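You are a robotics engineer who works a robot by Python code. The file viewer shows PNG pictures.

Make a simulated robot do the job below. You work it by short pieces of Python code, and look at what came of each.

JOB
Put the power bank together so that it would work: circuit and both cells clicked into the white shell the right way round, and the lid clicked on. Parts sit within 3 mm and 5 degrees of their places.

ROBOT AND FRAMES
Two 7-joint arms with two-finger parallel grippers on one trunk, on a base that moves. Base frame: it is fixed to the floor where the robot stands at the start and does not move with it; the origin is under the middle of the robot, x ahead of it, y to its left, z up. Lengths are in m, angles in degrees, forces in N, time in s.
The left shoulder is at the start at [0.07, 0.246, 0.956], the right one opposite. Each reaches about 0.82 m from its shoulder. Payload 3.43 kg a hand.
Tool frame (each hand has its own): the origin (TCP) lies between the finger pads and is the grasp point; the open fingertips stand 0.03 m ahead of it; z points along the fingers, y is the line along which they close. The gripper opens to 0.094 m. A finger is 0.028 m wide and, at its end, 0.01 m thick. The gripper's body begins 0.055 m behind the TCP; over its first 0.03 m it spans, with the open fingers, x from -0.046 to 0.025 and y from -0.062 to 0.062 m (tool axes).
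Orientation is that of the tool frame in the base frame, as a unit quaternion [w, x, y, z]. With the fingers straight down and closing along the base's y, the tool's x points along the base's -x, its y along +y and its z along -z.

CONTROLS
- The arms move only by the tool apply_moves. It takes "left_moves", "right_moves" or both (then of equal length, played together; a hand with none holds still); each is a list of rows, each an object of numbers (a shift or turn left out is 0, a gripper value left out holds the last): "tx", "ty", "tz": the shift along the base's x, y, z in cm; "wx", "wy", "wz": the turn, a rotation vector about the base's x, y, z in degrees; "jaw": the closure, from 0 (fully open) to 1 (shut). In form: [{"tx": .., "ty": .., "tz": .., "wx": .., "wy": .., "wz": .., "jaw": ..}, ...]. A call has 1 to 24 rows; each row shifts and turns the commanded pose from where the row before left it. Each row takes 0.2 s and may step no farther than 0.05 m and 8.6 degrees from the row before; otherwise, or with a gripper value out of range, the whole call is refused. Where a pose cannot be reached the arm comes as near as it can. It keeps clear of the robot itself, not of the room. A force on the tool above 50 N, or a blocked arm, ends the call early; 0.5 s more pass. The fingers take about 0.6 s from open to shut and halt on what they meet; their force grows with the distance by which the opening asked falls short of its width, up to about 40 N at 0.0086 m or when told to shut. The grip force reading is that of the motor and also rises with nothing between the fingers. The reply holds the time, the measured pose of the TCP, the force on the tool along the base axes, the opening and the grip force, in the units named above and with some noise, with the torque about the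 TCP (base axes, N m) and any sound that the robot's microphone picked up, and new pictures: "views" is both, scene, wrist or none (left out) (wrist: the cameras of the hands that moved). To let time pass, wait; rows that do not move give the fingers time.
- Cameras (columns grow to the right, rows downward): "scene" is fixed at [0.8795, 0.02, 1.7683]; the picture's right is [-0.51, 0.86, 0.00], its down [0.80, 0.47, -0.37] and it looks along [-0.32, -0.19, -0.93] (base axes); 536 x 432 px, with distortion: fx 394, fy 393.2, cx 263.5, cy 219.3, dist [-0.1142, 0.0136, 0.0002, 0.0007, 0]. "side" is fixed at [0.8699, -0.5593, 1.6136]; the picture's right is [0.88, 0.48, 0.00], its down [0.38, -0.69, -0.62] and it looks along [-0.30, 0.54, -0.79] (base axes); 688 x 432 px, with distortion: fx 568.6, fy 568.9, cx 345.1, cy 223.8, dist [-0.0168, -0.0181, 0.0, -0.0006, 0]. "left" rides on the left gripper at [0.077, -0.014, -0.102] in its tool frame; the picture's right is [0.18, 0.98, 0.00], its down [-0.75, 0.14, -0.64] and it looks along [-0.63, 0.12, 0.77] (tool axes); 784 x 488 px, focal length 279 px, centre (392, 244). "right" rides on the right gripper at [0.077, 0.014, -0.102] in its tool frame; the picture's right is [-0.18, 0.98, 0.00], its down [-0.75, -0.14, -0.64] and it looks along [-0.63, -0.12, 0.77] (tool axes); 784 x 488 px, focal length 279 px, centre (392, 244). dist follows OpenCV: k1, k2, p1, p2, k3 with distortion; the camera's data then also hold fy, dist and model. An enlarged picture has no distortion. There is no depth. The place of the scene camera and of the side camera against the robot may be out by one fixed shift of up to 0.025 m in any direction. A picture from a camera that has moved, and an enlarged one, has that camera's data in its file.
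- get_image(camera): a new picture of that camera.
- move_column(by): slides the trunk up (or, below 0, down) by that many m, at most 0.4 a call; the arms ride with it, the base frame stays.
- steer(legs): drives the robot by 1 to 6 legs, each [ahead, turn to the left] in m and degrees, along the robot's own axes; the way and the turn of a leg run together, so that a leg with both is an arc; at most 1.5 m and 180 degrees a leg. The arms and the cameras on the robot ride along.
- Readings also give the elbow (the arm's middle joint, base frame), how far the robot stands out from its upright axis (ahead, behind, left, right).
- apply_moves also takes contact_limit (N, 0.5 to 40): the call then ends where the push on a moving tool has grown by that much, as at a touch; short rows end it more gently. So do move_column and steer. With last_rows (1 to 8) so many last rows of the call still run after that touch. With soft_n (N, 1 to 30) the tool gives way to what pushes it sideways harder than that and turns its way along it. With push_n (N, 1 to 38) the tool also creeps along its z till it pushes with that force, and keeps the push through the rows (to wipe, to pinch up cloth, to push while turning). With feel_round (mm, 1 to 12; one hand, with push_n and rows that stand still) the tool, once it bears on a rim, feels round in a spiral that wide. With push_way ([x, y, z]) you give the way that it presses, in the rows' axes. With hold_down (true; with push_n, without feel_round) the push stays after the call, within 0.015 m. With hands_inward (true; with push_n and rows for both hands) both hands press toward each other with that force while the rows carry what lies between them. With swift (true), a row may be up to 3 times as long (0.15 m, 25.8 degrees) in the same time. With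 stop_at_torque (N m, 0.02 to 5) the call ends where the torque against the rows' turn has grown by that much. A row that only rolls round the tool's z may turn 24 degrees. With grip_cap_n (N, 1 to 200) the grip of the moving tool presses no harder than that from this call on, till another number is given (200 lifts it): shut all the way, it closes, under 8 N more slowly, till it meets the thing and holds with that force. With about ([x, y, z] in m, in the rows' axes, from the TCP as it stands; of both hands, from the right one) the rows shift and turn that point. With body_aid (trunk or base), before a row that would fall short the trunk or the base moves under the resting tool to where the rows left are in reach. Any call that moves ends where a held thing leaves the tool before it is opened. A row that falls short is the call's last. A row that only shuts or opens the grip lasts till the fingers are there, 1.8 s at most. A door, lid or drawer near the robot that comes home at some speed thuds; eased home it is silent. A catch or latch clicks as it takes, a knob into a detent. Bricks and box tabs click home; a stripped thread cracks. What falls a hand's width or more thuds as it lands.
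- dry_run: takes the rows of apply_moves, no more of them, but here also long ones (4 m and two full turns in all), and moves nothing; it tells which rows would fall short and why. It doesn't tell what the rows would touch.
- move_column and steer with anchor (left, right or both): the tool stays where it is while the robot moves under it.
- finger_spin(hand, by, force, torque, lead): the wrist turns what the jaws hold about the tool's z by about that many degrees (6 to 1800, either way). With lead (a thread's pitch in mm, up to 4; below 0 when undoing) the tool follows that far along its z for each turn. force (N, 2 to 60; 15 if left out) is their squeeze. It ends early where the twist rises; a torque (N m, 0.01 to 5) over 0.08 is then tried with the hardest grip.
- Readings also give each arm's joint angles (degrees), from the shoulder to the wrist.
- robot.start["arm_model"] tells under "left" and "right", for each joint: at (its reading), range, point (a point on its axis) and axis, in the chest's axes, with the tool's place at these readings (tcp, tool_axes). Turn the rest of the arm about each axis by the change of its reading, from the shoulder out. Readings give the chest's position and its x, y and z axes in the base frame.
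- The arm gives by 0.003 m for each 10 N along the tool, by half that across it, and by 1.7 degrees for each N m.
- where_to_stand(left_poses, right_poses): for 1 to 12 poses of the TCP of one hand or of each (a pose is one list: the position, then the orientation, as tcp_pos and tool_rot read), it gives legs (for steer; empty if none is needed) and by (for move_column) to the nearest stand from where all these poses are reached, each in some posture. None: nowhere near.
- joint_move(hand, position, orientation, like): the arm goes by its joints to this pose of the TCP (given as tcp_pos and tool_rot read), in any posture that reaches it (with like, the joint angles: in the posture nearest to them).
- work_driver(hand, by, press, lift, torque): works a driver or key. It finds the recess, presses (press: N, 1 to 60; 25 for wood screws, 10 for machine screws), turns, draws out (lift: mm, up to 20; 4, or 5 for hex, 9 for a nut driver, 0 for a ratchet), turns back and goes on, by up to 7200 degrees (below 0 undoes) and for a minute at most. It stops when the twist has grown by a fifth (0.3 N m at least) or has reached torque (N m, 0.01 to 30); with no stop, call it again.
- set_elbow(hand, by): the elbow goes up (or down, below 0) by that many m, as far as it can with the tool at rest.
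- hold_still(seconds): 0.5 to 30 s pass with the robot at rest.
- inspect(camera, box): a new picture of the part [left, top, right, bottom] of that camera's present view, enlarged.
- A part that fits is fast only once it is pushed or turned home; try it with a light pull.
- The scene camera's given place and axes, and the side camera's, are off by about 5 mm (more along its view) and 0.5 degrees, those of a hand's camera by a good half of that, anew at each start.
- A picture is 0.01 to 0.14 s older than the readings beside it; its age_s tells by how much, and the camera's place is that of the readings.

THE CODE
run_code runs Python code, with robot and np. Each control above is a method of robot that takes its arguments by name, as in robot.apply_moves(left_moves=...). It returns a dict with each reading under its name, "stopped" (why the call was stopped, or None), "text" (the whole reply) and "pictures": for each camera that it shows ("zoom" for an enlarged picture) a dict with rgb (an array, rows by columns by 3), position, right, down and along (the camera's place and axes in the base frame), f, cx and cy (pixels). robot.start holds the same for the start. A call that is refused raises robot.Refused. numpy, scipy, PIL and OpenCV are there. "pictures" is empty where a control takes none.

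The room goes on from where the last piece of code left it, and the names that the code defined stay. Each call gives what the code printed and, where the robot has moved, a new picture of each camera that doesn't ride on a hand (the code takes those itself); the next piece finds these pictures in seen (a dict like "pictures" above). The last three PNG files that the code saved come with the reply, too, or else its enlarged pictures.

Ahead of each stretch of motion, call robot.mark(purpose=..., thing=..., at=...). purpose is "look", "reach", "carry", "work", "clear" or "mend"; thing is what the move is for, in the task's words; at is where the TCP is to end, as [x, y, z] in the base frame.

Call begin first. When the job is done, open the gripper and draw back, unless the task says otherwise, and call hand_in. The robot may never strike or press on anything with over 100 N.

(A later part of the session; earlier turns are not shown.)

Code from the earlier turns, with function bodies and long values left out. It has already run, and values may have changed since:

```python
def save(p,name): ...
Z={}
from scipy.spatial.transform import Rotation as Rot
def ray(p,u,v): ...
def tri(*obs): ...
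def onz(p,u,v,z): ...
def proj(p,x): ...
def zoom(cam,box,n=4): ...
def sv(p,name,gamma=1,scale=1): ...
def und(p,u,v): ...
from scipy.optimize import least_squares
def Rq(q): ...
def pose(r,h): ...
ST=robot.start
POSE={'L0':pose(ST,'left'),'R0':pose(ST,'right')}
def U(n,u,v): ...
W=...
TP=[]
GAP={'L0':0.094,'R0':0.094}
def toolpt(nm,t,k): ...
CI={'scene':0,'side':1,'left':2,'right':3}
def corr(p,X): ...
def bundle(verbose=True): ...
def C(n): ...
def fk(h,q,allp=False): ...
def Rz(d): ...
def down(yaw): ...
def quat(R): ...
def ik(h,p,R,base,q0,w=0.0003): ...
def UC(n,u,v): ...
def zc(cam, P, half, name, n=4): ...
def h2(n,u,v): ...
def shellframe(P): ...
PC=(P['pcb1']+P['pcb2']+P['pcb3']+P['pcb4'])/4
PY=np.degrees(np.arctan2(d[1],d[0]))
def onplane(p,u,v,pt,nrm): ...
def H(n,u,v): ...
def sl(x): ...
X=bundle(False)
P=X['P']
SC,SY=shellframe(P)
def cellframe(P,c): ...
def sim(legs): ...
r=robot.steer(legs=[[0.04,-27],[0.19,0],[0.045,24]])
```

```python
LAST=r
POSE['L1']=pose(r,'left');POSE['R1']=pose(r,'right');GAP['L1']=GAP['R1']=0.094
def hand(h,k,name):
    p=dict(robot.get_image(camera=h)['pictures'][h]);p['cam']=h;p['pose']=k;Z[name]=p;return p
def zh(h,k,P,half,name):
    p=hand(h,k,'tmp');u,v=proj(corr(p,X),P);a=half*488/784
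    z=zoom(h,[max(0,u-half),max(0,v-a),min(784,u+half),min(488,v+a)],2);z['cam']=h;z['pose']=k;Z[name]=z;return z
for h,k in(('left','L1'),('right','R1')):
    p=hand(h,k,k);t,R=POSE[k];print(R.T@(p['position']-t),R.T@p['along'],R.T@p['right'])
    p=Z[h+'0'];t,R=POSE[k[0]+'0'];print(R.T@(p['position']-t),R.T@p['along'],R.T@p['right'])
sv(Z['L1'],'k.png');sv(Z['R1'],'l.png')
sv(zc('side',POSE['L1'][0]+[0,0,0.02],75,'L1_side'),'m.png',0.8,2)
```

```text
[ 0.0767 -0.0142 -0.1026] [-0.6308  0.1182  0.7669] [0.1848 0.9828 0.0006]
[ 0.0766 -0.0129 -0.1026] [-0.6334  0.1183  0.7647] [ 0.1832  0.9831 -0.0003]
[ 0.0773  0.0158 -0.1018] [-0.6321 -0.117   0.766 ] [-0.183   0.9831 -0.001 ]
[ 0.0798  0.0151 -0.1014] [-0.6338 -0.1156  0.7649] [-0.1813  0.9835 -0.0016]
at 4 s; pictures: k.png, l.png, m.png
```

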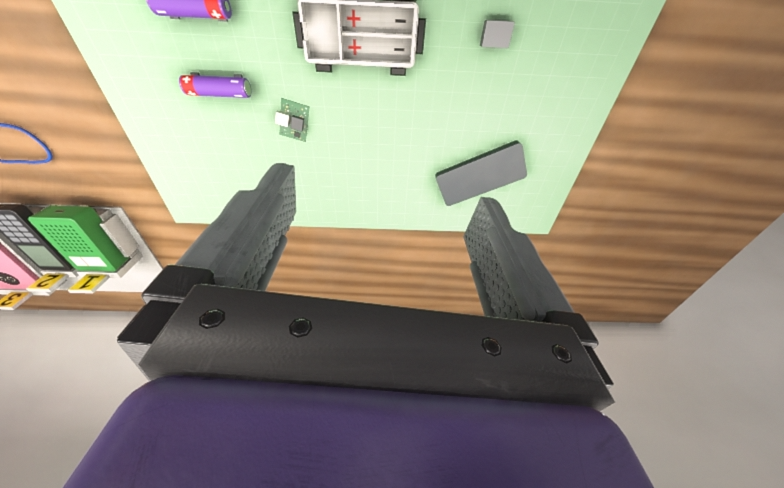

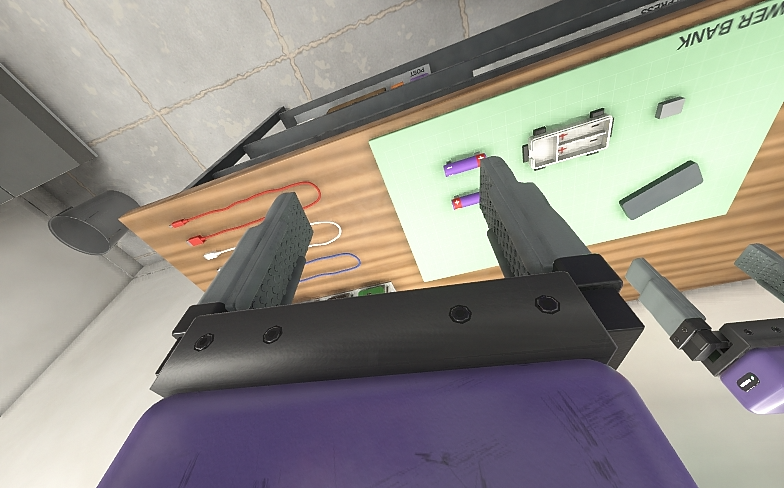

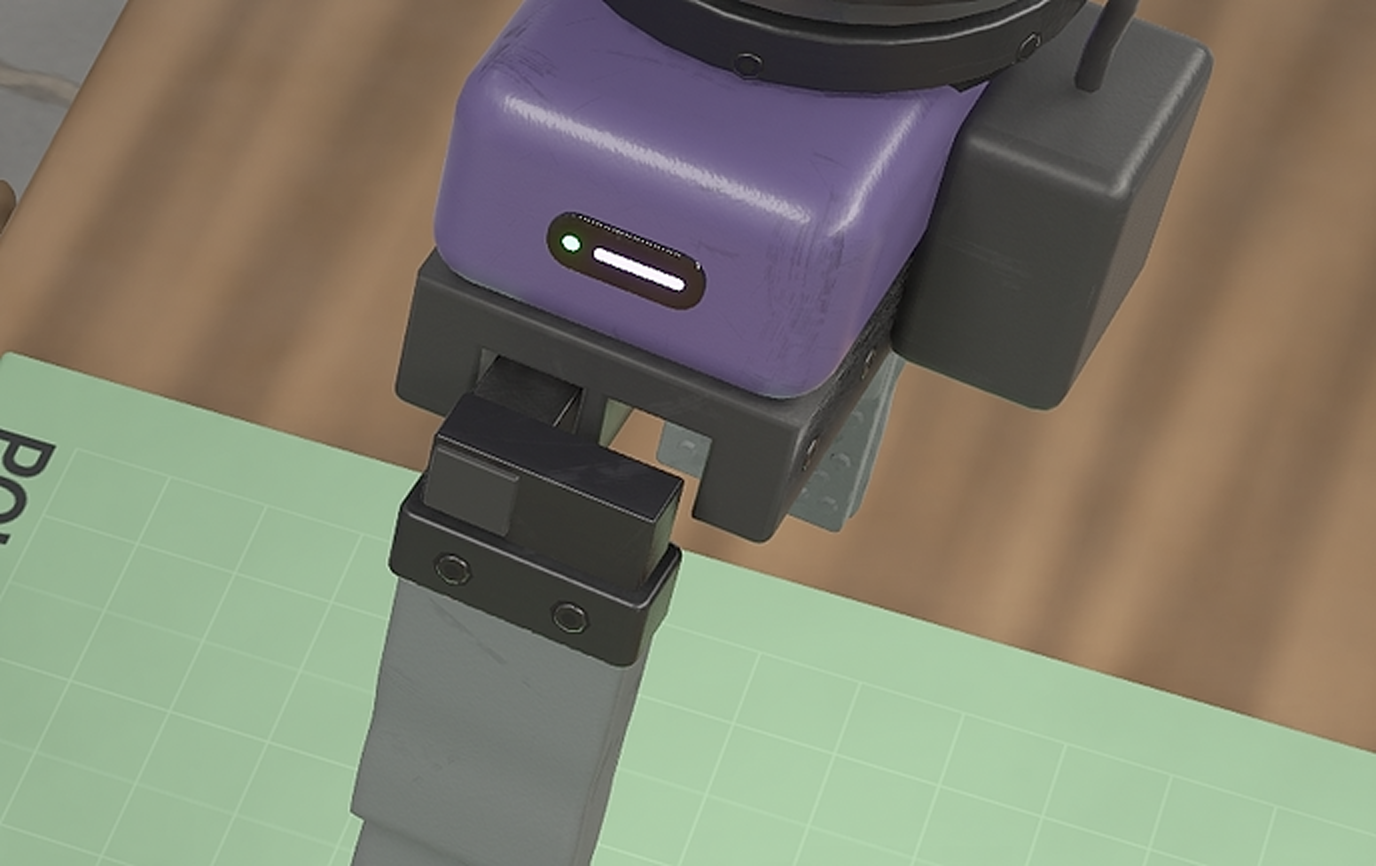

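```python
def camR(p):return np.array([p['right'],p['down'],p['along']]).T
for a,b in(('left0','right0'),('L1','R1')):
    print(camR(Z[a]).T@(Z[b]['position']-Z[a]['position']),np.linalg.norm(Z[b]['position']-Z[a]['position']),Z[a]['position'],Z[b]['position'])
for a,b in(('L0','R0'),('L1','R1')):
    print(POSE[a][1].T@(POSE[b][0]-POSE[a][0]),np.linalg.norm(POSE[b][0]-POSE[a][0]))
sv(zh('left','L1',[0.77,-0.13,0.885],120,'L1z'),'k.png',1.2,2)
sv(zh('right','R1',[0.737,-0.12,0.885],66,'R1z'),'l.png',1.2,2)
sv(zh('left','L1',PC,50,'L1p'),'m.png',1.2,2)
```

```text
[-0.2136 -0.1197 -0.2049] 0.31924869616021934 [0.4664 0.0513 1.218 ] [ 0.2864 -0.2     1.2978]
[-0.2141 -0.1193 -0.2029] 0.31816112270357616 [ 0.7193 -0.0804  1.2189] [ 0.5277 -0.3219  1.2976]
[ 0.1775 -0.2793 -0.0806] 0.3406630740188904
[ 0.1778 -0.2814 -0.0801] 0.3423742104773664
at 4 s; pictures: k.png, l.png, m.png
```

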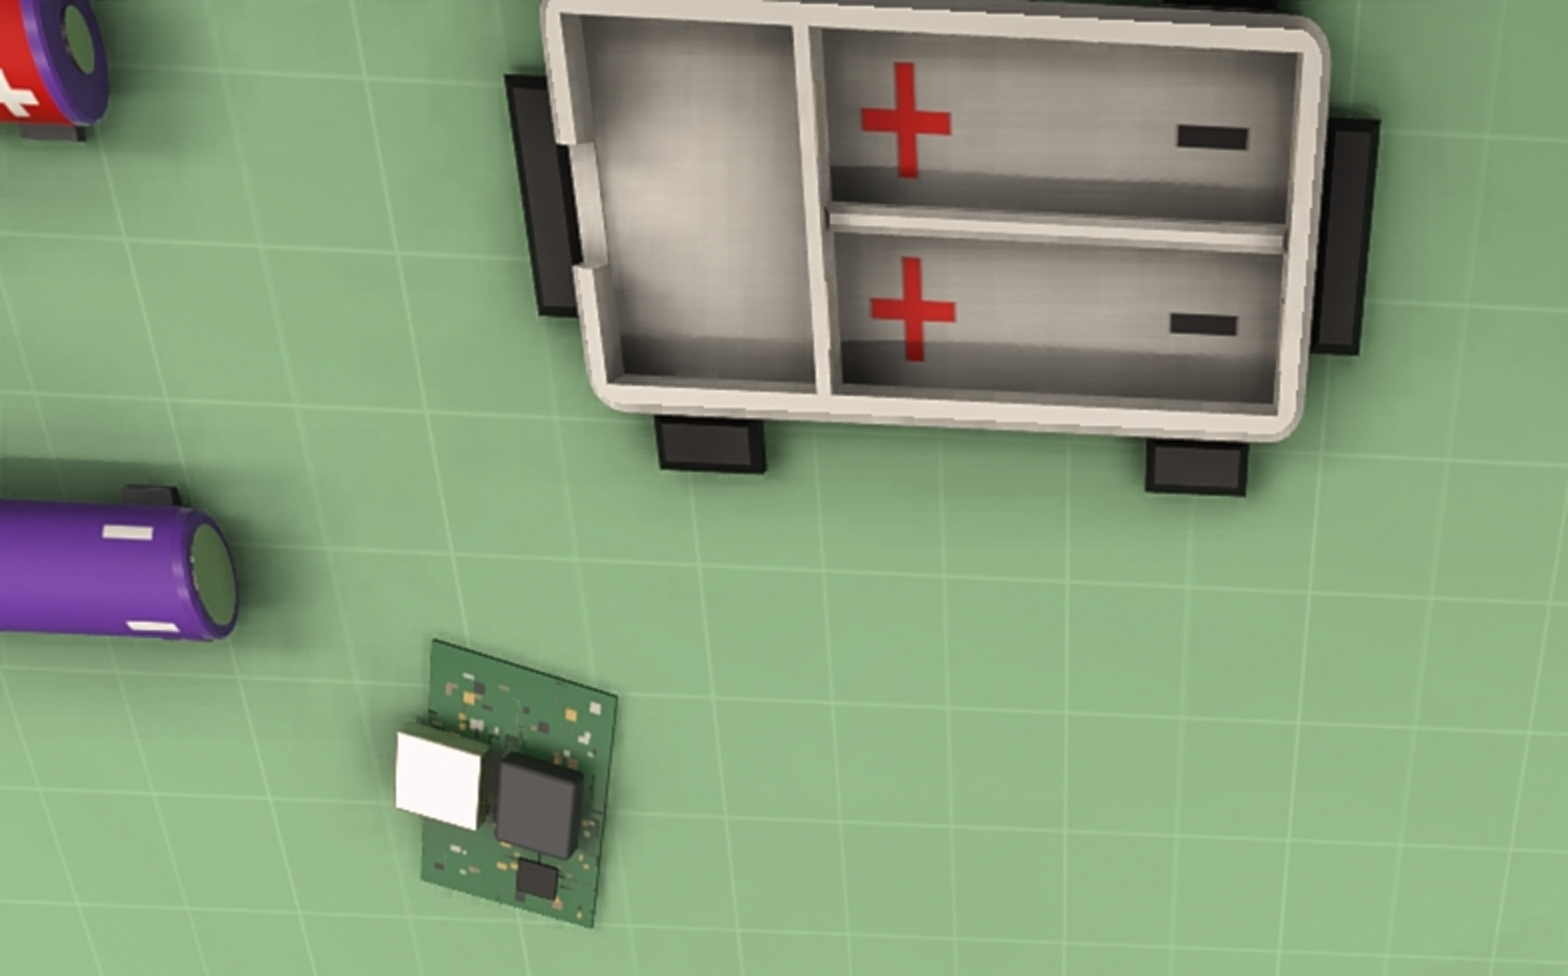

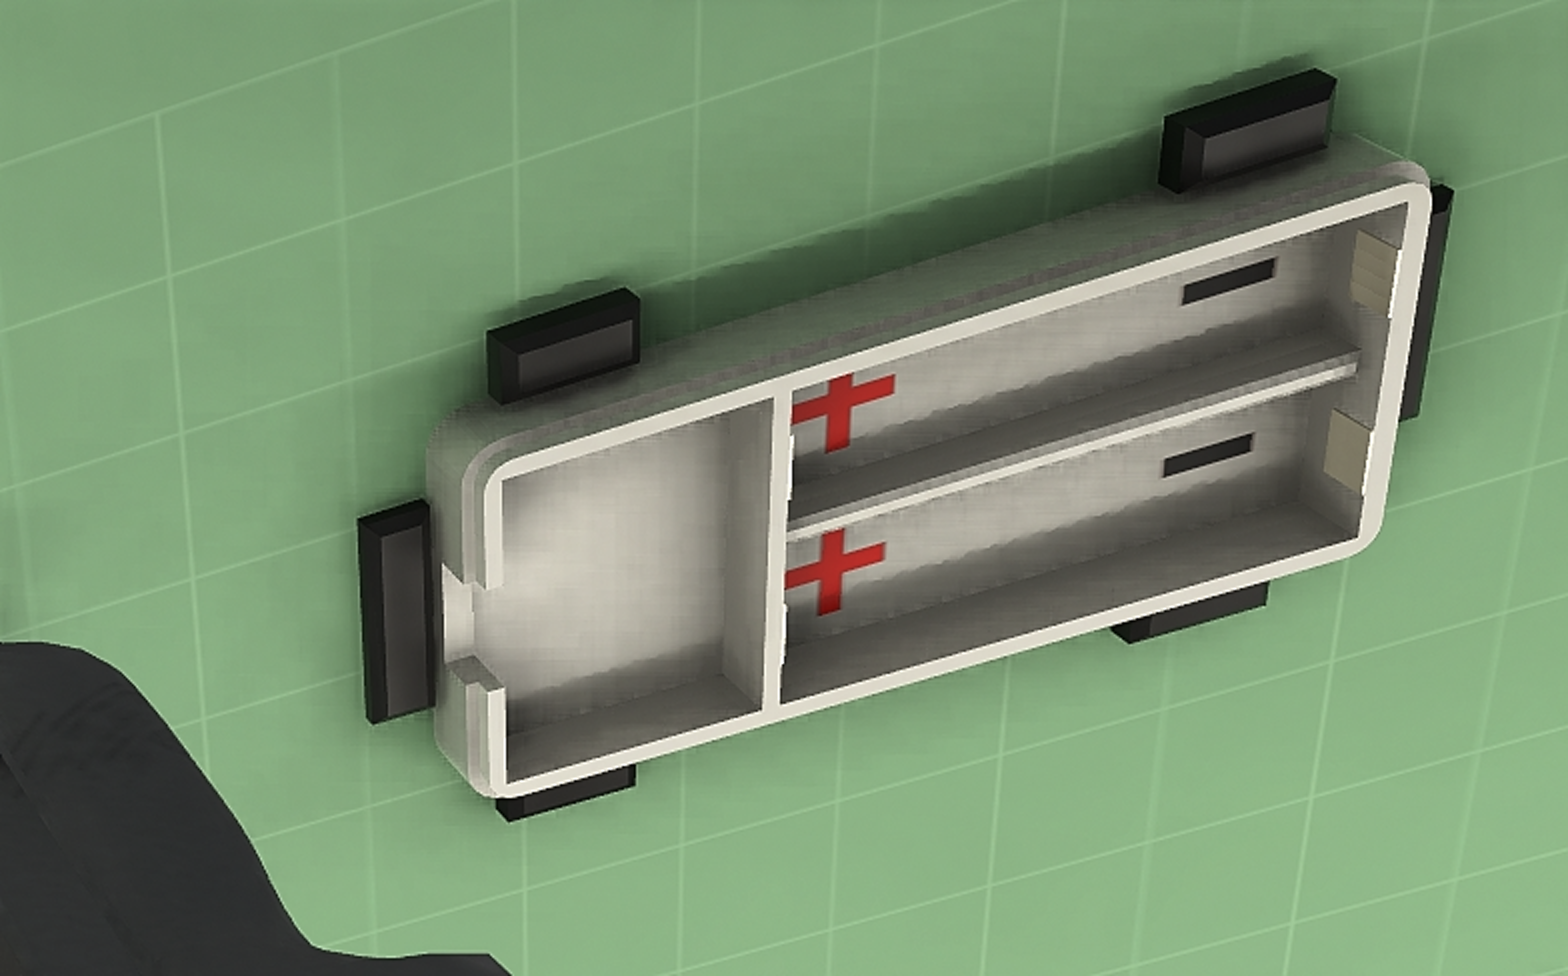

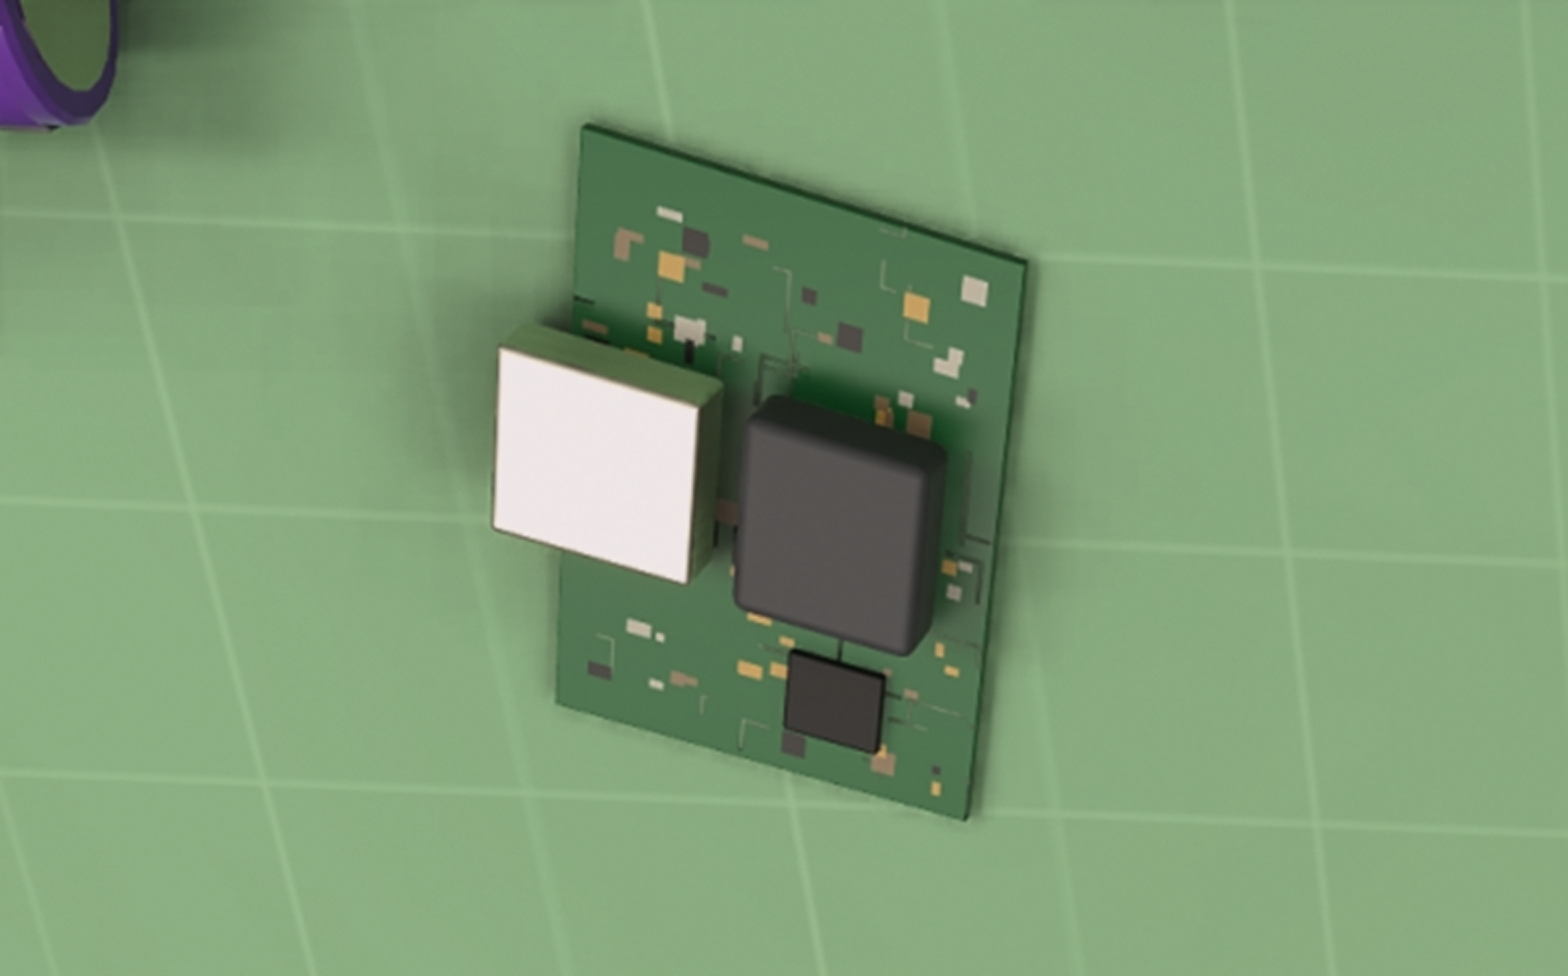

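```python
def mount(h):
    s=1 if h=='left' else -1
    rt=np.array([0.183*s,0.9831,0]);rt/=np.linalg.norm(rt);al=np.array([-0.632,0.1176*s,0.766]);al-=rt*(al@rt);al/=np.linalg.norm(al)
    return np.array([0.077,-0.0143*s,-0.102]),np.array([rt,np.cross(al,rt),al]).T
def setpose(h,k,r,p):
    t,R=pose(r,h);mp,mR=mount(h)
    R2=Rot.from_matrix(camR(p)@mR.T).as_matrix();Rm=Rot.from_matrix([R,R2]).mean().as_matrix()
    POSE[k]=((t+p['position']-Rm@mp)/2,Rm);GAP[k]=r[h+'_finger_gap']
def fix(p):
    t,R=POSE[p['pose']];mp,mR=mount(p['cam']);M=R@mR
    p['position']=t+R@mp;p['right'],p['down'],p['along']=M[:,0],M[:,1],M[:,2];return p
setpose('left','L0',ST,Z['left0']);setpose('right','R0',ST,Z['right0']);setpose('left','L1',LAST,Z['L1']);setpose('right','R1',LAST,Z['R1'])
for k in GAP:GAP[k]=0.094
for p in Z.values():
    if p.get('pose'):fix(p)
def newpose(h,k,r):
    p=dict(robot.get_image(camera=h)['pictures'][h]);setpose(h,k,r,p);p['cam']=h;p['pose']=k;Z[k]=fix(p);return p
def zh(h,k,P,half,name):
    u,v=proj(C(k),P);a=half*488/784
    z=zoom(h,[max(0,u-half),max(0,v-a),min(784,u+half),min(488,v+a)],2);z['cam']=h;z['pose']=k;Z[name]=fix(z);return z
def add(n,**kw):
    for k,(u,v) in kw.items():
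        k=k.replace('_P','+').replace('_M','-');W[k]=[o for o in W.get(k,[]) if o[0]!=n]+[h2(n,u,v)]
add('L1z',s_A0=(560,12),s_B0=(607,383),s_A1=(792,26),s_B1=(816,393),s_A2=(809,27),s_B2=(832,394),s_A3=(1303,53),s_B3=(1278,416),plusA=(906,121),plusB=(913,310),minA=(1212,137),minB=(1204,324),c2_Mb=(128,532),c2_M=(152,627))
add('R1z',s_A0=(501,480),s_B0=(506,782),s_A1=(774,395),s_B1=(762,709),s_A2=(793,389),s_B2=(780,704),s_A3=(1409,201),s_B3=(1359,538),plusA=(840,402),plusB=(831,568),minA=(1228,281),minB=(1208,454),s_nA=(503,585),s_nB=(504,687))
add('L1p',pcb1=(1025,266),pcb2=(965,820),pcb3=(555,702),pcb4=(581,129),usb1=(699,404),usb2=(686,583),usb3=(491,529),usb4=(498,345),pw=(974,291),py1=(916,307),py2=(749,669),py3=(671,266))
def corr(p,X):
    c=X['cam'][CI[p['cam']]];q=dict(p)
    if p['pose'] is None:
        dR=Rot.from_rotvec(c[3:]).as_matrix();q['position']=p['position']+c[:3]+X['shift']
    else:
        t,R=POSE[p['pose']];e=X['pe'].get(p['pose'],np.zeros(6));E=Rot.from_rotvec(e[3:]).as_matrix()
        dR=E@Rot.from_rotvec(R@c[3:]).as_matrix();q['position']=t+e[:3]+E@(p['position']-t+R@c[:3])
    for k in ('right','down','along'):q[k]=dR@p[k]
    return q
def tp(k):
    t,R=POSE[k];e=X['pe'].get(k,np.zeros(6));return t+e[:3],Rot.from_rotvec(e[3:]).as_matrix()@R
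LEVEL=[['s_A0','s_B0','s_A1','s_B1','s_A2','s_B2','s_A3','s_B3','s_nA','s_nB'],['plusA','plusB','minA','minB'],['pcb1','pcb2','pcb3','pcb4','pw','py1','py2','py3']]
def bundle(verbose=True):
    names=list(W);pk=list(POSE)
    x0=np.r_[X['cam'].ravel(),X['shift'],X['t'],np.concatenate([X['pe'].get(k,np.zeros(6)) for k in pk]),np.concatenate([X['P'][n] if n in X['P'] else tri(*[(C(a),u,v) for a,u,v in W[n]])[0] for n in names])]
    def un(x):
        o=34+6*len(pk)
        return dict(cam=x[:24].reshape(4,6),shift=x[24:27],t=x[27:34],pe=dict(zip(pk,x[34:o].reshape(-1,6))),P=dict(zip(names,x[o:].reshape(-1,3))))
    used={a for n in names for a,_,_ in W[n]}|{o[0] for o in TP}
    def res(x,show=False):
        X=un(x);C={a:corr(Z[a],X) for a in used};r=[]
        for n in names:
            for a,u,v in W[n]:
                e=(proj(C[a],X['P'][n])-[u,v]);r+=list(e/0.7)
                if show and np.linalg.norm(e)>2:print(n,a,e)
        for a,u,v,k,nm in TP:
            t,R=POSE[k];pe=X['pe'][k]
            e=proj(C[a],t+pe[:3]+Rot.from_rotvec(pe[3:]).as_matrix()@R@toolpt(nm,X['t'],k))-[u,v];r+=list(e/(0.8 if nm[0]!='t' else 2))
            if show and np.linalg.norm(e)>2:print(nm,a,e)
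        for i in range(4):
            s=1 if i<2 else .6
            r+=list(X['cam'][i,:3]/(0.005*s))+list(X['cam'][i,3:]/(np.radians(.4)*s))
        r+=list(X['shift']/0.015)+[(X['t'][5]-0.03)/0.0005,X['t'][6]/0.0001]
        for k in pk:r+=list(X['pe'][k][:3]/0.0005)+list(X['pe'][k][3:]/0.001)
        for g in LEVEL:
            z=np.array([X['P'][n][2] for n in g]);r+=list((z-z.mean())/0.00005)
        return np.array(r)
    s=least_squares(res,x0,x_scale=0.001,loss='soft_l1',f_scale=2,max_nfev=25)
    Y=un(s.x)
    if verbose:
        res(s.x,True);print('cost',s.cost,len(s.fun)-len(x0));print(np.c_[Y['cam'][:,:3]*1000,np.degrees(Y['cam'][:,3:])],Y['shift'],Y['t'])
        for k in pk:print(k,(Y['pe'][k][:3]*1000).round(2),np.degrees(Y['pe'][k][3:]).round(2))
    return Y
def upd(v=True):
    global X,P,SC,SY,PC,PY
    X=bundle(v);P=X['P'];SC,SY=shellframe(P)
    PC=(P['pcb1']+P['pcb2']+P['pcb3']+P['pcb4'])/4;d=P['pcb2']+P['pcb3']-P['pcb1']-P['pcb4'];PY=np.degrees(np.arctan2(d[1],d[0]));print('shell',SC,SY,'pcb',PC,PY)
upd()
for n in W:
    if n[:2] in('s_','pl','mi'):print(n,sl(P[n]))
for n in W:
    if n[:3] in('pcb','usb','ind'):print(n,(Rz(PY).T@(P[n]-PC)*1000).round(1))
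CMD={'left':list(tp('L1')),'right':list(tp('R1'))}
def rows(h,wps,start=None):
    # wps: (pos,R,n,jaw); straight pieces, eased over each piece
    p,R=start or CMD[h];out=[]
    for w in wps:
        q,Q,n,j=w[:4];q=np.array(q,float)
        rv=Rot.from_matrix(Q@R.T).as_rotvec(degrees=True);d=(q-p)*100
        wt=np.ones(n)
        if len(w)>4:wt=np.array(w[4],float)
        wt/=wt.sum()
        for a in wt:
            row=dict(zip(('tx','ty','tz','wx','wy','wz'),map(float,np.r_[d,rv]*a)))
            if j is not None:row['jaw']=float(j)
            out.append(row)
        p,R=q,Q
    return out,[p,R]
def ease(n):return [0.4,0.8]+[1]*(n-4)+[0.8,0.4]
def jaw(g):return 1-g/0.094
RW=[([PC[0],PC[1],0.945],down(PY-90),15,jaw(0.028),ease(15))]
LW=[([0.80,0.17,1.08],down(-59),10,None,ease(10)),([0.80,0.17,1.08],down(-59),5,None)]
print(robot.dry_run(left_moves=rows('left',LW)[0],right_moves=rows('right',RW)[0])['text'])
```

```text
py2 L1p [  3.2737 -28.3208]
cost 131.84225068626486 219
[[ 1.2922 -1.7807 -2.9078  0.4503 -0.362   0.2491]
 [ 0.0977  0.467   1.7744  0.1252 -0.0618 -0.0682]
 [ 0.8469  2.5297  3.9647 -0.0806  0.2007  0.2397]
 [-1.7457  2.4536  2.1285  0.0965 -0.0661  0.2909]] [ 0.0136 -0.0126 -0.0099] [0.0395 0.0217 0.0233 0.0635 0.0136 0.0298 0.    ]
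L0 [-0.18  0.52  0.25] [ 0.02 -0.02 -0.04]
R0 [0.43 0.03 0.17] [ 0.01 -0.02  0.01]
L1 [-0.21 -0.26 -0.4 ] [-0.01  0.03  0.02]
R1 [-0.03 -0.24 -0.02] [-0.02  0.01  0.  ]
shell [ 0.7378 -0.1055  0.8924] 4.964419231602603 pcb [ 0.8276 -0.1762  0.8789] -9.586020783049234
plusA [-11.   -5.5 -12.8]
plusB [ 11.1  -5.5 -12.8]
minA [-11.1  38.3 -12.8]
minB [ 11.   38.3 -12.8]
s_A0 [-20.7 -49.8  -0. ]
s_B0 [ 20.7 -49.7   0. ]
s_A1 [-20.8 -18.9  -0. ]
s_B1 [ 20.7 -18.9  -0. ]
s_A2 [-20.7 -16.7  -0. ]
s_B2 [ 20.7 -16.7   0. ]
s_A3 [-20.7  49.7  -0. ]
s_B3 [20.7 49.8  0. ]
s_nA [ -6.9 -49.8   0. ]
s_nB [  7.1 -49.8   0. ]
s_div [-0.3 49.1 -3.9]
pcb1 [-20.4  15.2  -0. ]
pcb2 [20.5 15.2  0. ]
pcb3 [ 20.4 -15.2   0. ]
pcb4 [-20.4 -15.2  -0. ]
usb1 [-6.4 -4.7  5.8]
usb2 [ 6.3 -4.7  6. ]
usb3 [  6.4 -18.4   6.2]
usb4 [ -6.3 -18.4   6. ]
ind1 [-6.5 11.3  6.1]
ind2 [ 6.5 11.   6.3]
ind3 [ 6.4 -1.2  6.9]
ind4 [-6.6 -1.1  6.6]
every row is in reach
at 4 s; pictures: scene, side
```

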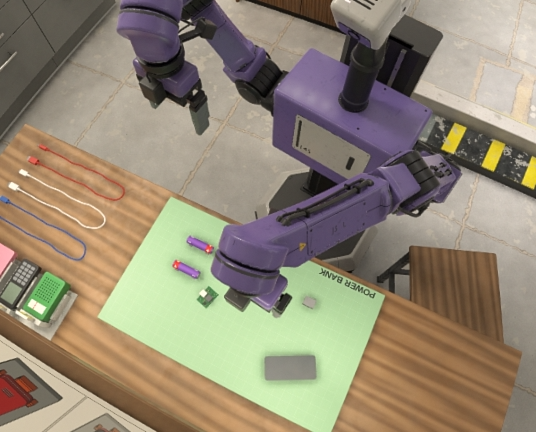

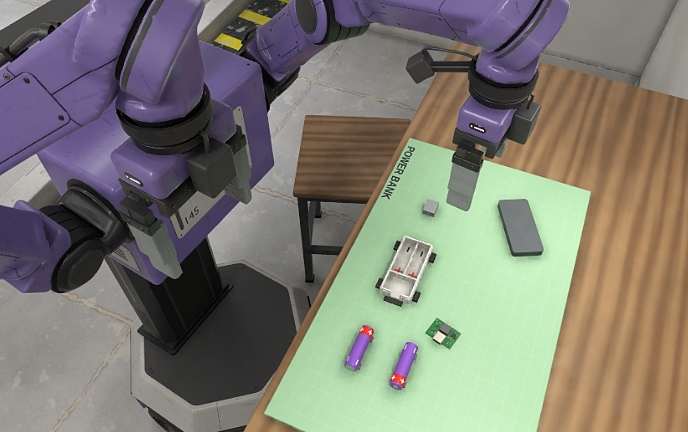

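```python
W['py2']=[o for o in W['py2'] if o[0]!='L1p']
def brief(r,hs):
    for l in r['text'].split('\n'):
        if any(l.startswith(o) for o in {'left','right'}-set(hs)) or l.startswith(('stands','chest axes','trunk')):continue
        print(l)
def go(left=None,right=None,**kw):
    global LAST
    a={};e={}
    for h,w in(('left',left),('right',right)):
        if w:a[h+'_moves'],e[h]=rows(h,w)
    r=robot.apply_moves(**a,**kw);LAST=r
    for h in e:
        CMD[h]=e[h]
        t,R=pose(r,h);print(h,'off cmd mm',((t-e[h][0])*1000).round(1),Rot.from_matrix(R@e[h][1].T).as_rotvec(degrees=True).round(2))
    print('stopped',r['stopped']);brief(r,list(e));return r
RW=[([PC[0],PC[1],0.932],down(PY-90),15,jaw(0.026),ease(15))]
LW=[([0.845,0.15,1.05],down(-59),9,None,ease(9)),([0.845,0.15,1.05],down(-59),6,None)]
robot.mark(purpose='reach',thing='circuit',at=[PC[0],PC[1],0.911])
r=go(left=LW,right=RW)
sv(newpose('right','R2',r),'k.png');newpose('left','L2',r)
sv(zh('right','R2',PC+[0,0,0.008],80,'R2p'),'l.png',0.8,2)
sv(zc('side',PC+[0,0,0.02],56,'R2_side'),'m.png',0.8,2)
```

```text
left off cmd mm [-0.3 -1.3 -0.7] [-0.2   0.11 -0.23]
right off cmd mm [-0.2  0.  -0.2] [0.   0.   0.09]
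stopped None
time: 7.9
left_tcp_pos: [0.8447, 0.1487, 1.0493]
left_tool_rot: [0.0, 0.494, 0.869, -0.002]
left_force: [-0.2, -0.4, 0.1]
left_wrist_torque: [-0.04, 0.0, 0.0]
left_finger_gap: 0.0941
left_grip_force: 0.1
left_joint angles: [144.7, 18.4, 26.6, 53.6, 12.2, -121.2, -5.4]
left_elbow: [0.5206, 0.2035, 1.1673]
right_tcp_pos: [0.8274, -0.1762, 0.9318]
right_tool_rot: [0.0, 0.763, 0.646, 0.0]
right_force: [0.1, -0.8, 0.0]
right_wrist_torque: [0.03, -0.01, 0.03]
right_finger_gap: 0.0258
right_grip_force: 0.0
right_joint angles: [133.0, -1.4, 40.9, 58.4, 2.8, -99.8, 162.1]
right_elbow: [0.5338, -0.3424, 1.1347]
left joints allow a turn about the tool's z of: [210.0, -200.0]
right joints allow a turn about the tool's z of: [20.0, -360.0]
robot x, y, heading: [0.2487, -0.1104, -3.1]
chest position: [0.2514, -0.1069, 0.9568]
at 8 s; pictures: scene, side, k.png, l.png, m.png
```

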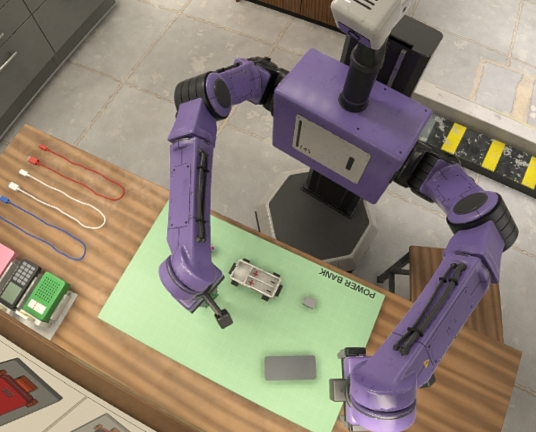

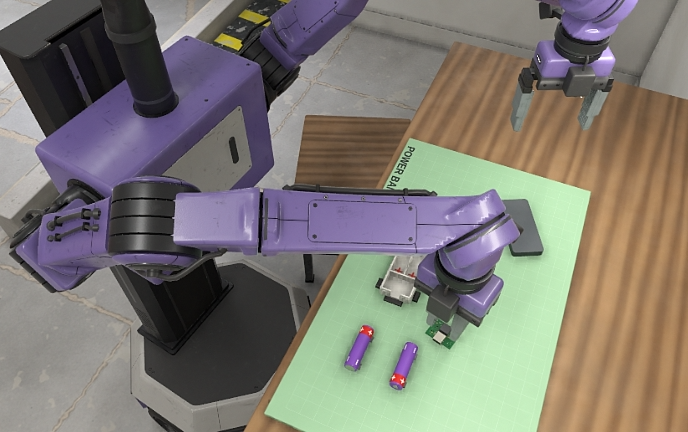

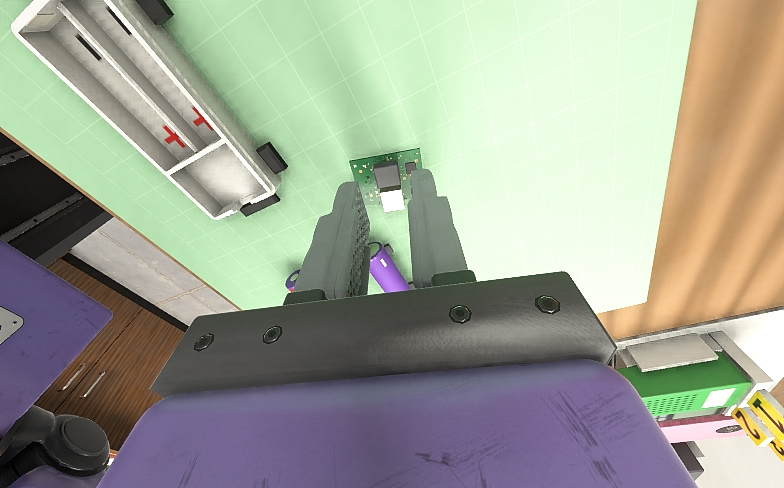

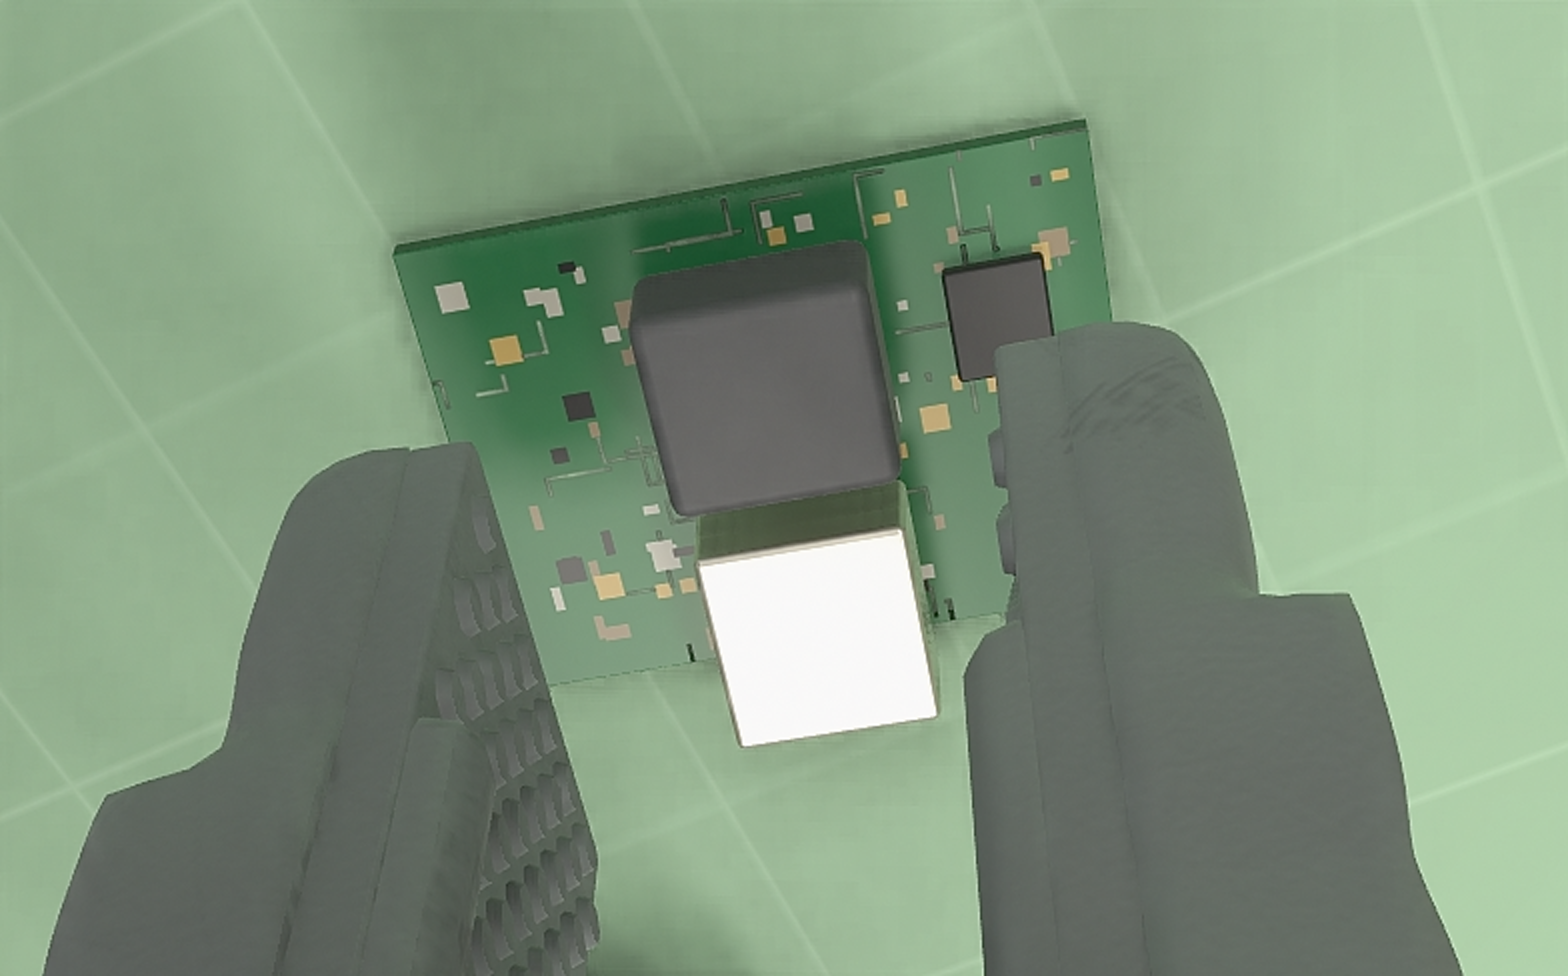

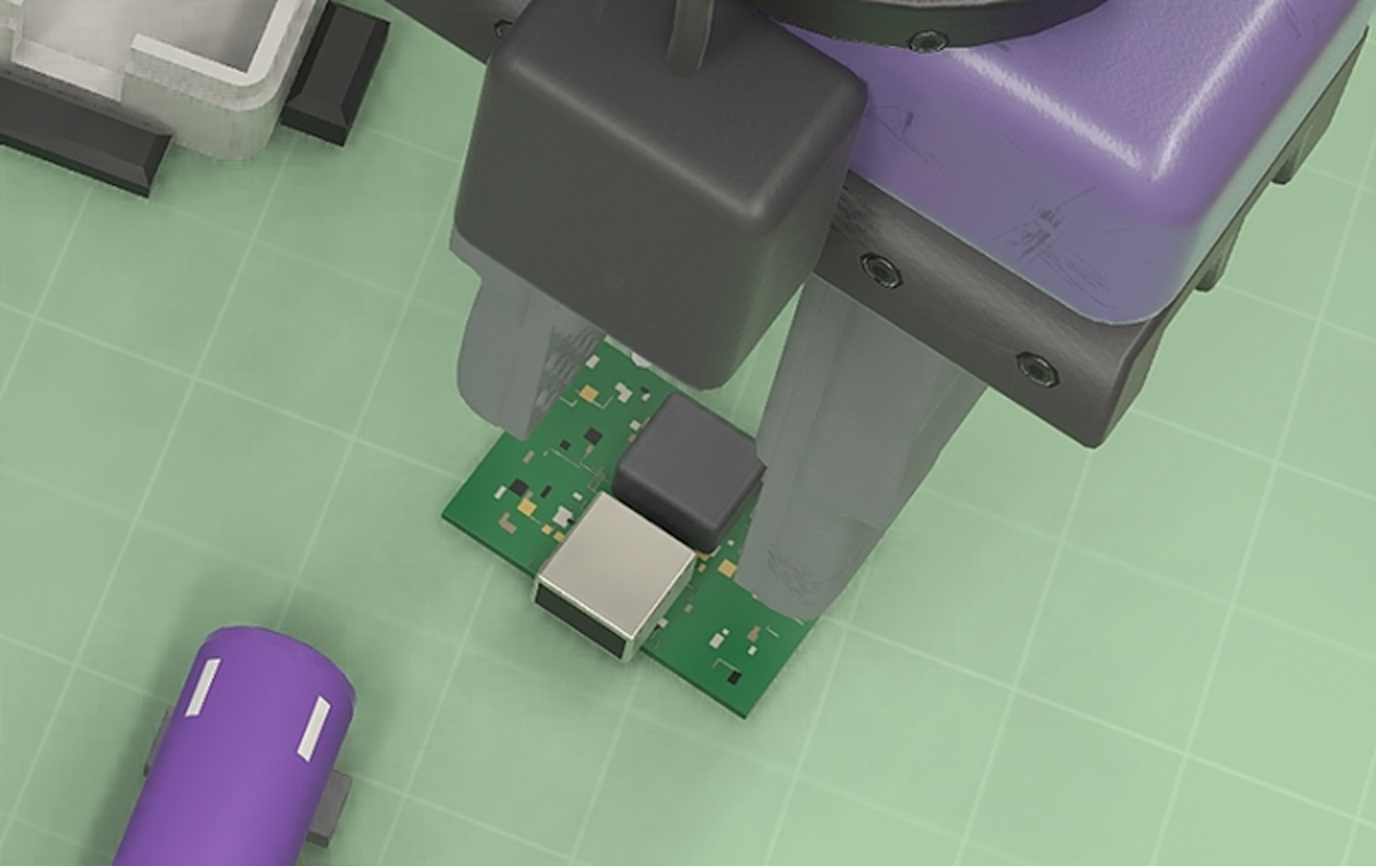

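```python
add('R2p',pcb1=(393,255),pcb2=(1087,128),usb1=(699,563),usb2=(902,529),usb3=(938,717),usb4=(741,747),pw=(451,297),py1=(506,350),py2=(935,418),py3=(608,586))
def addt(n,k,L):
    for u,v,nm in L:TP.append(h2(n,u,v)+(k,nm))
addt('R2p','R2',[(473,442,'t+-'),(995,347,'t++')])
addt('R2_side','R2',[(526,442,'t--'),(734,578,'t-+'),(881,270,'s2'),(1038,370,'s3')])
sv(zh('right','R2',SC+[0,-0.02,-0.003],160,'R2s'),'k.png',1.2,2)
Z['Rb']=zoom('right',[180,130,580,380]);Z['Rb'].update(cam='right',pose='R2');fix(Z['Rb']);sv(Z['Rb'],'l.png',0.6,2)
```

```text
at 8 s; pictures: k.png, l.png
```

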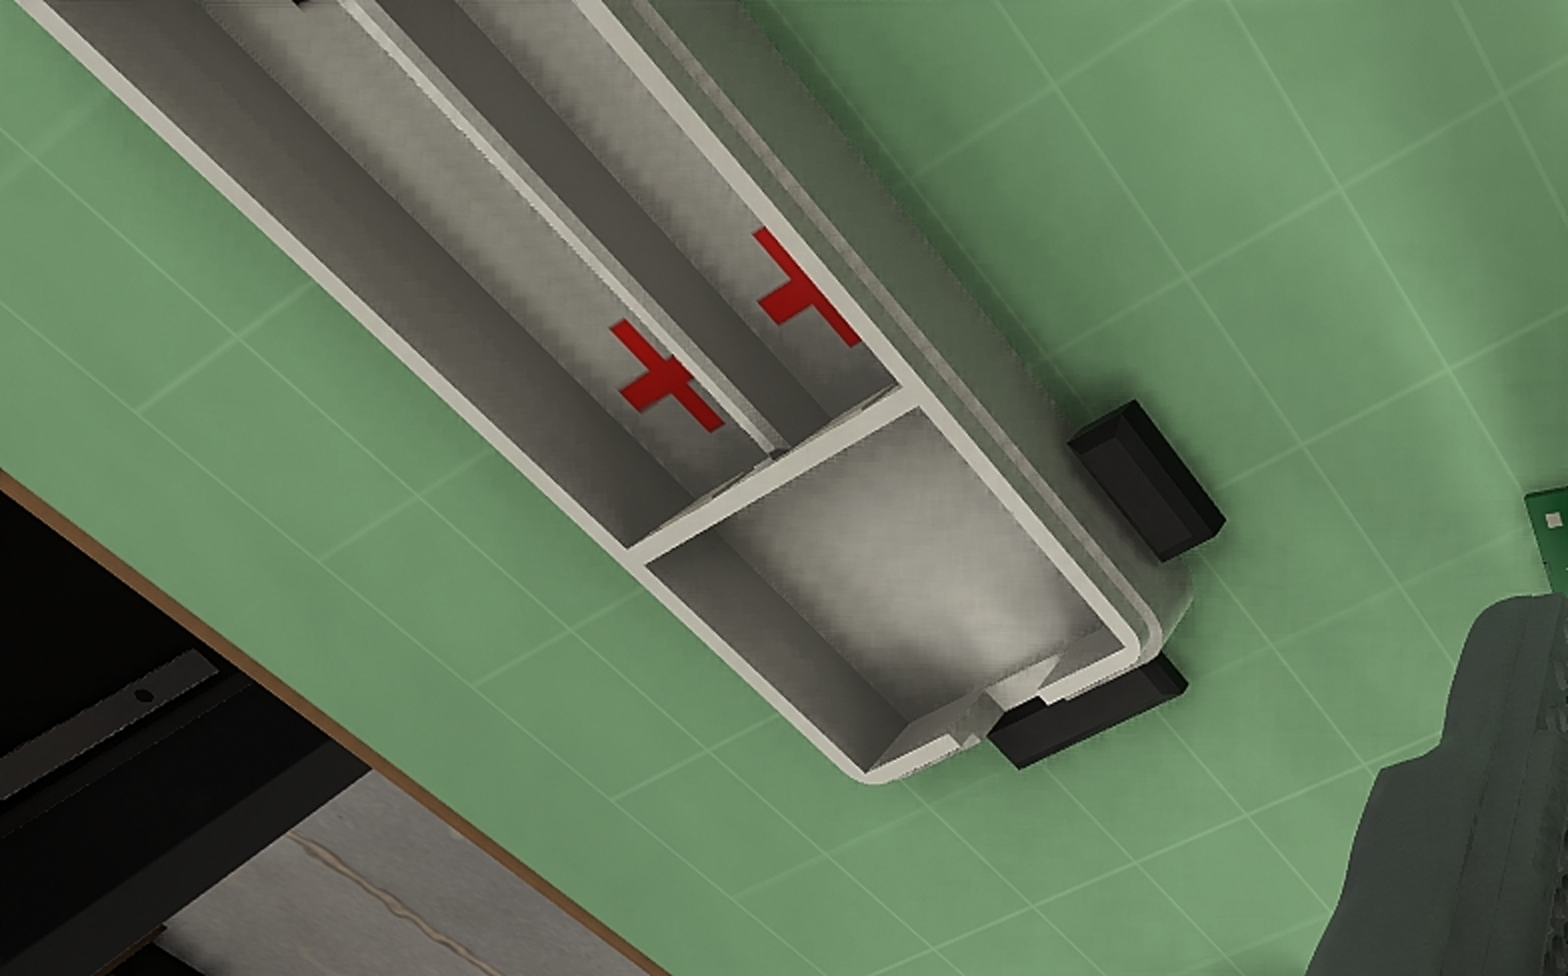

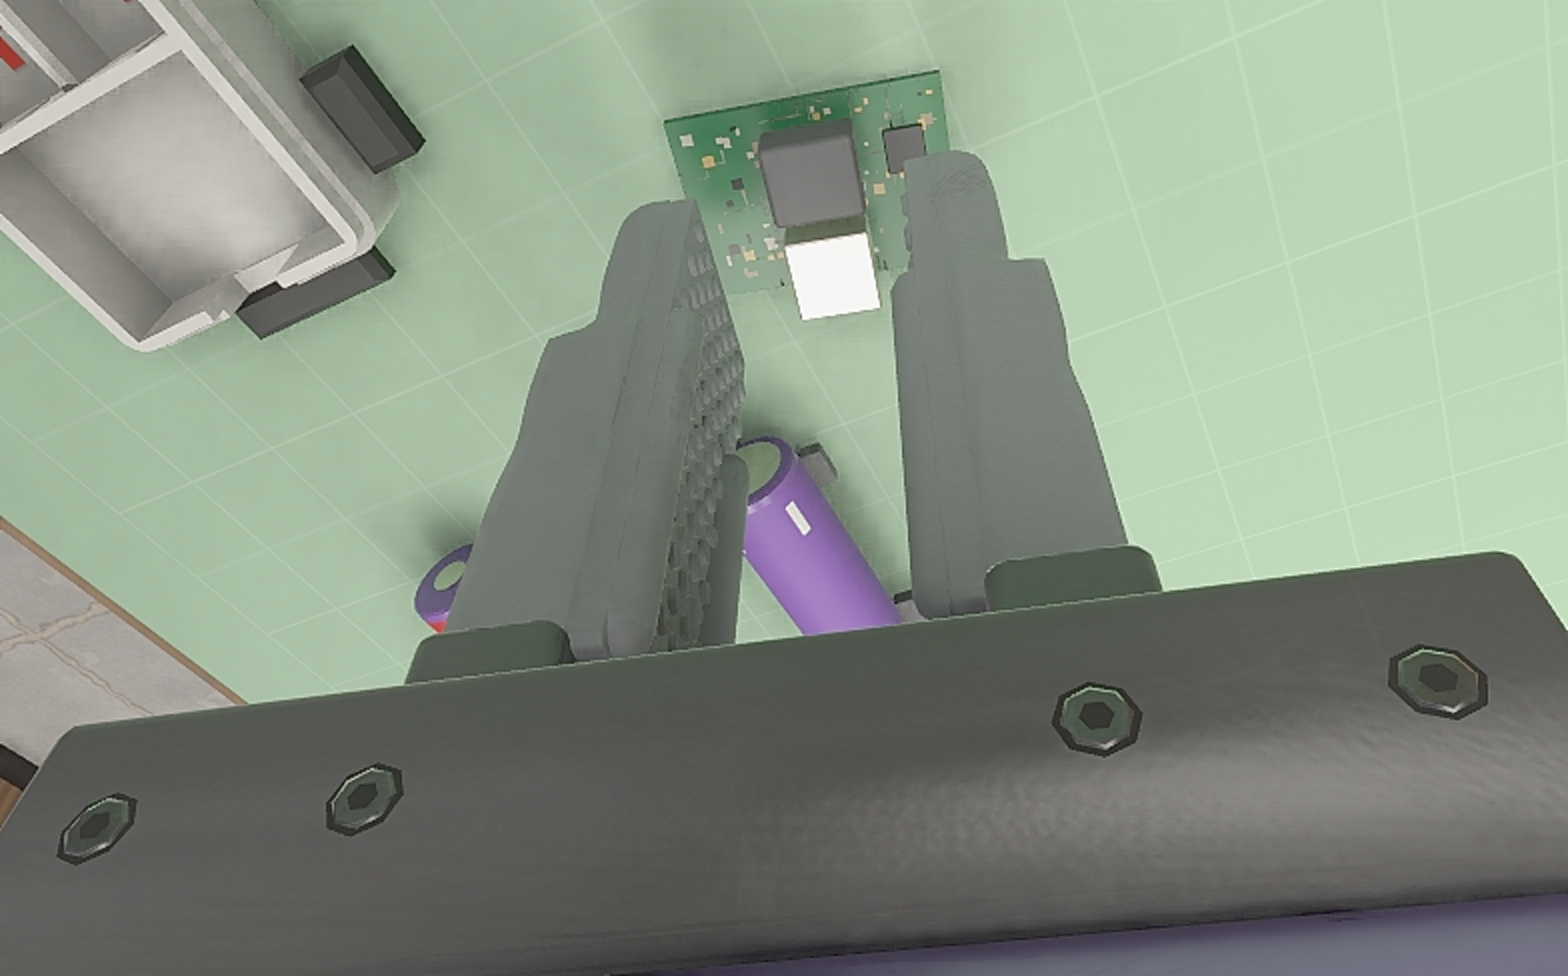

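```python
add('R2s',s_A0=(866,771),s_B0=(1125,648),s_A1=(644,565),s_B1=(918,406),s_A2=(628,549),s_B2=(902,385))
addt('Rb','R2',[(96,827,'b0'),(364,797,'b1'),(1097,716,'b2'),(1439,679,'b3')])
add('Rb',c2_M=(798,518))
upd()
t,R=tp('R2');print('tool in pcb frame',Rz(PY).T@(t-PC)*1000,Rot.from_matrix(R@down(PY-90).T).as_rotvec(degrees=True),'true-cmd',(t-CMD['right'][0])*1000)
```

```text
t-+ fr_side [-2.7123 -0.0501]
t+- R2p [ 6.1434 -2.6323]
t++ R2p [-10.0715   1.8099]
t-- R2_side [2.0375 0.7618]
t-+ R2_side [-3.9778 -2.4479]
cost 73.45695895648251 271
[[ 1.8024 -2.788  -3.4852  0.4617 -0.2619  0.2473]
 [-0.3354  1.4845  2.2912  0.0125 -0.0356 -0.0351]
 [ 1.6005  2.4521  3.8426 -0.0795  0.1281  0.176 ]
 [-1.0202  2.4742  1.9563  0.1525 -0.0631  0.2754]] [ 0.0144 -0.0118 -0.01  ] [0.0395 0.0217 0.0242 0.0638 0.0137 0.0298 0.    ]
L0 [-0.67  0.35 -0.04] [ 0.01 -0.04 -0.01]
R0 [0.54 0.19 0.53] [ 0.03 -0.02  0.03]
L1 [-0.14 -0.26 -0.66] [-0.01  0.02 -0.01]
R1 [ 0.37  0.03 -0.03] [-0.01 -0.01 -0.01]
R2 [-0.14 -0.29  0.16] [ 0.04  0.03 -0.01]
L2 [ 0.  0. -0.] [ 0. -0.  0.]
shell [ 0.7376 -0.1055  0.8924] 4.987128656800523 pcb [ 0.8273 -0.1761  0.879 ] -9.563778900853464
tool in pcb frame [ 0.0956  0.1377 52.8185] [ 0.1628  0.1126 -0.0003] true-cmd [-0.1087  0.1948 -0.1982]
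at 8 s; pictures: none, as the robot has not moved
```

```python
g=CMD['right'][0].copy();g[2]=0.9109;Rg=CMD['right'][1]
robot.mark(purpose='reach',thing='circuit',at=list(g))
r=go(right=[(g,Rg,3,None,[1,.8,.4]),(g,Rg,1,1.0)],grip_cap_n=22)
newpose('right','R3',r)
sv(zh('right','R3',PC+[0,0,0.004],80,'R3p'),'l.png',0.8,2)
sv(zc('side',PC+[0,0,0.01],56,'R3_side'),'m.png',0.8,2)
```

```text
right off cmd mm [ 0.9 -0.1  0.3] [0.   0.   0.25]
stopped None
time: 10.1
right_tcp_pos: [0.8285, -0.1763, 0.9112]
right_tool_rot: [0.0, 0.762, 0.647, 0.0]
right_force: [1.3, -0.2, -1.1]
right_wrist_torque: [-0.01, -0.01, -0.01]
right_finger_gap: 0.0132
right_grip_force: 18.6
right_joint angles: [133.6, -2.8, 36.8, 60.7, 4.3, -94.9, 158.5]
right_elbow: [0.5349, -0.3357, 1.1368]
right joints allow a turn about the tool's z of: [20.0, -360.0]
robot x, y, heading: [0.2487, -0.1104, -3.1]
chest position: [0.2515, -0.1059, 0.9549]
at 10 s; pictures: scene, side, l.png, m.png
```

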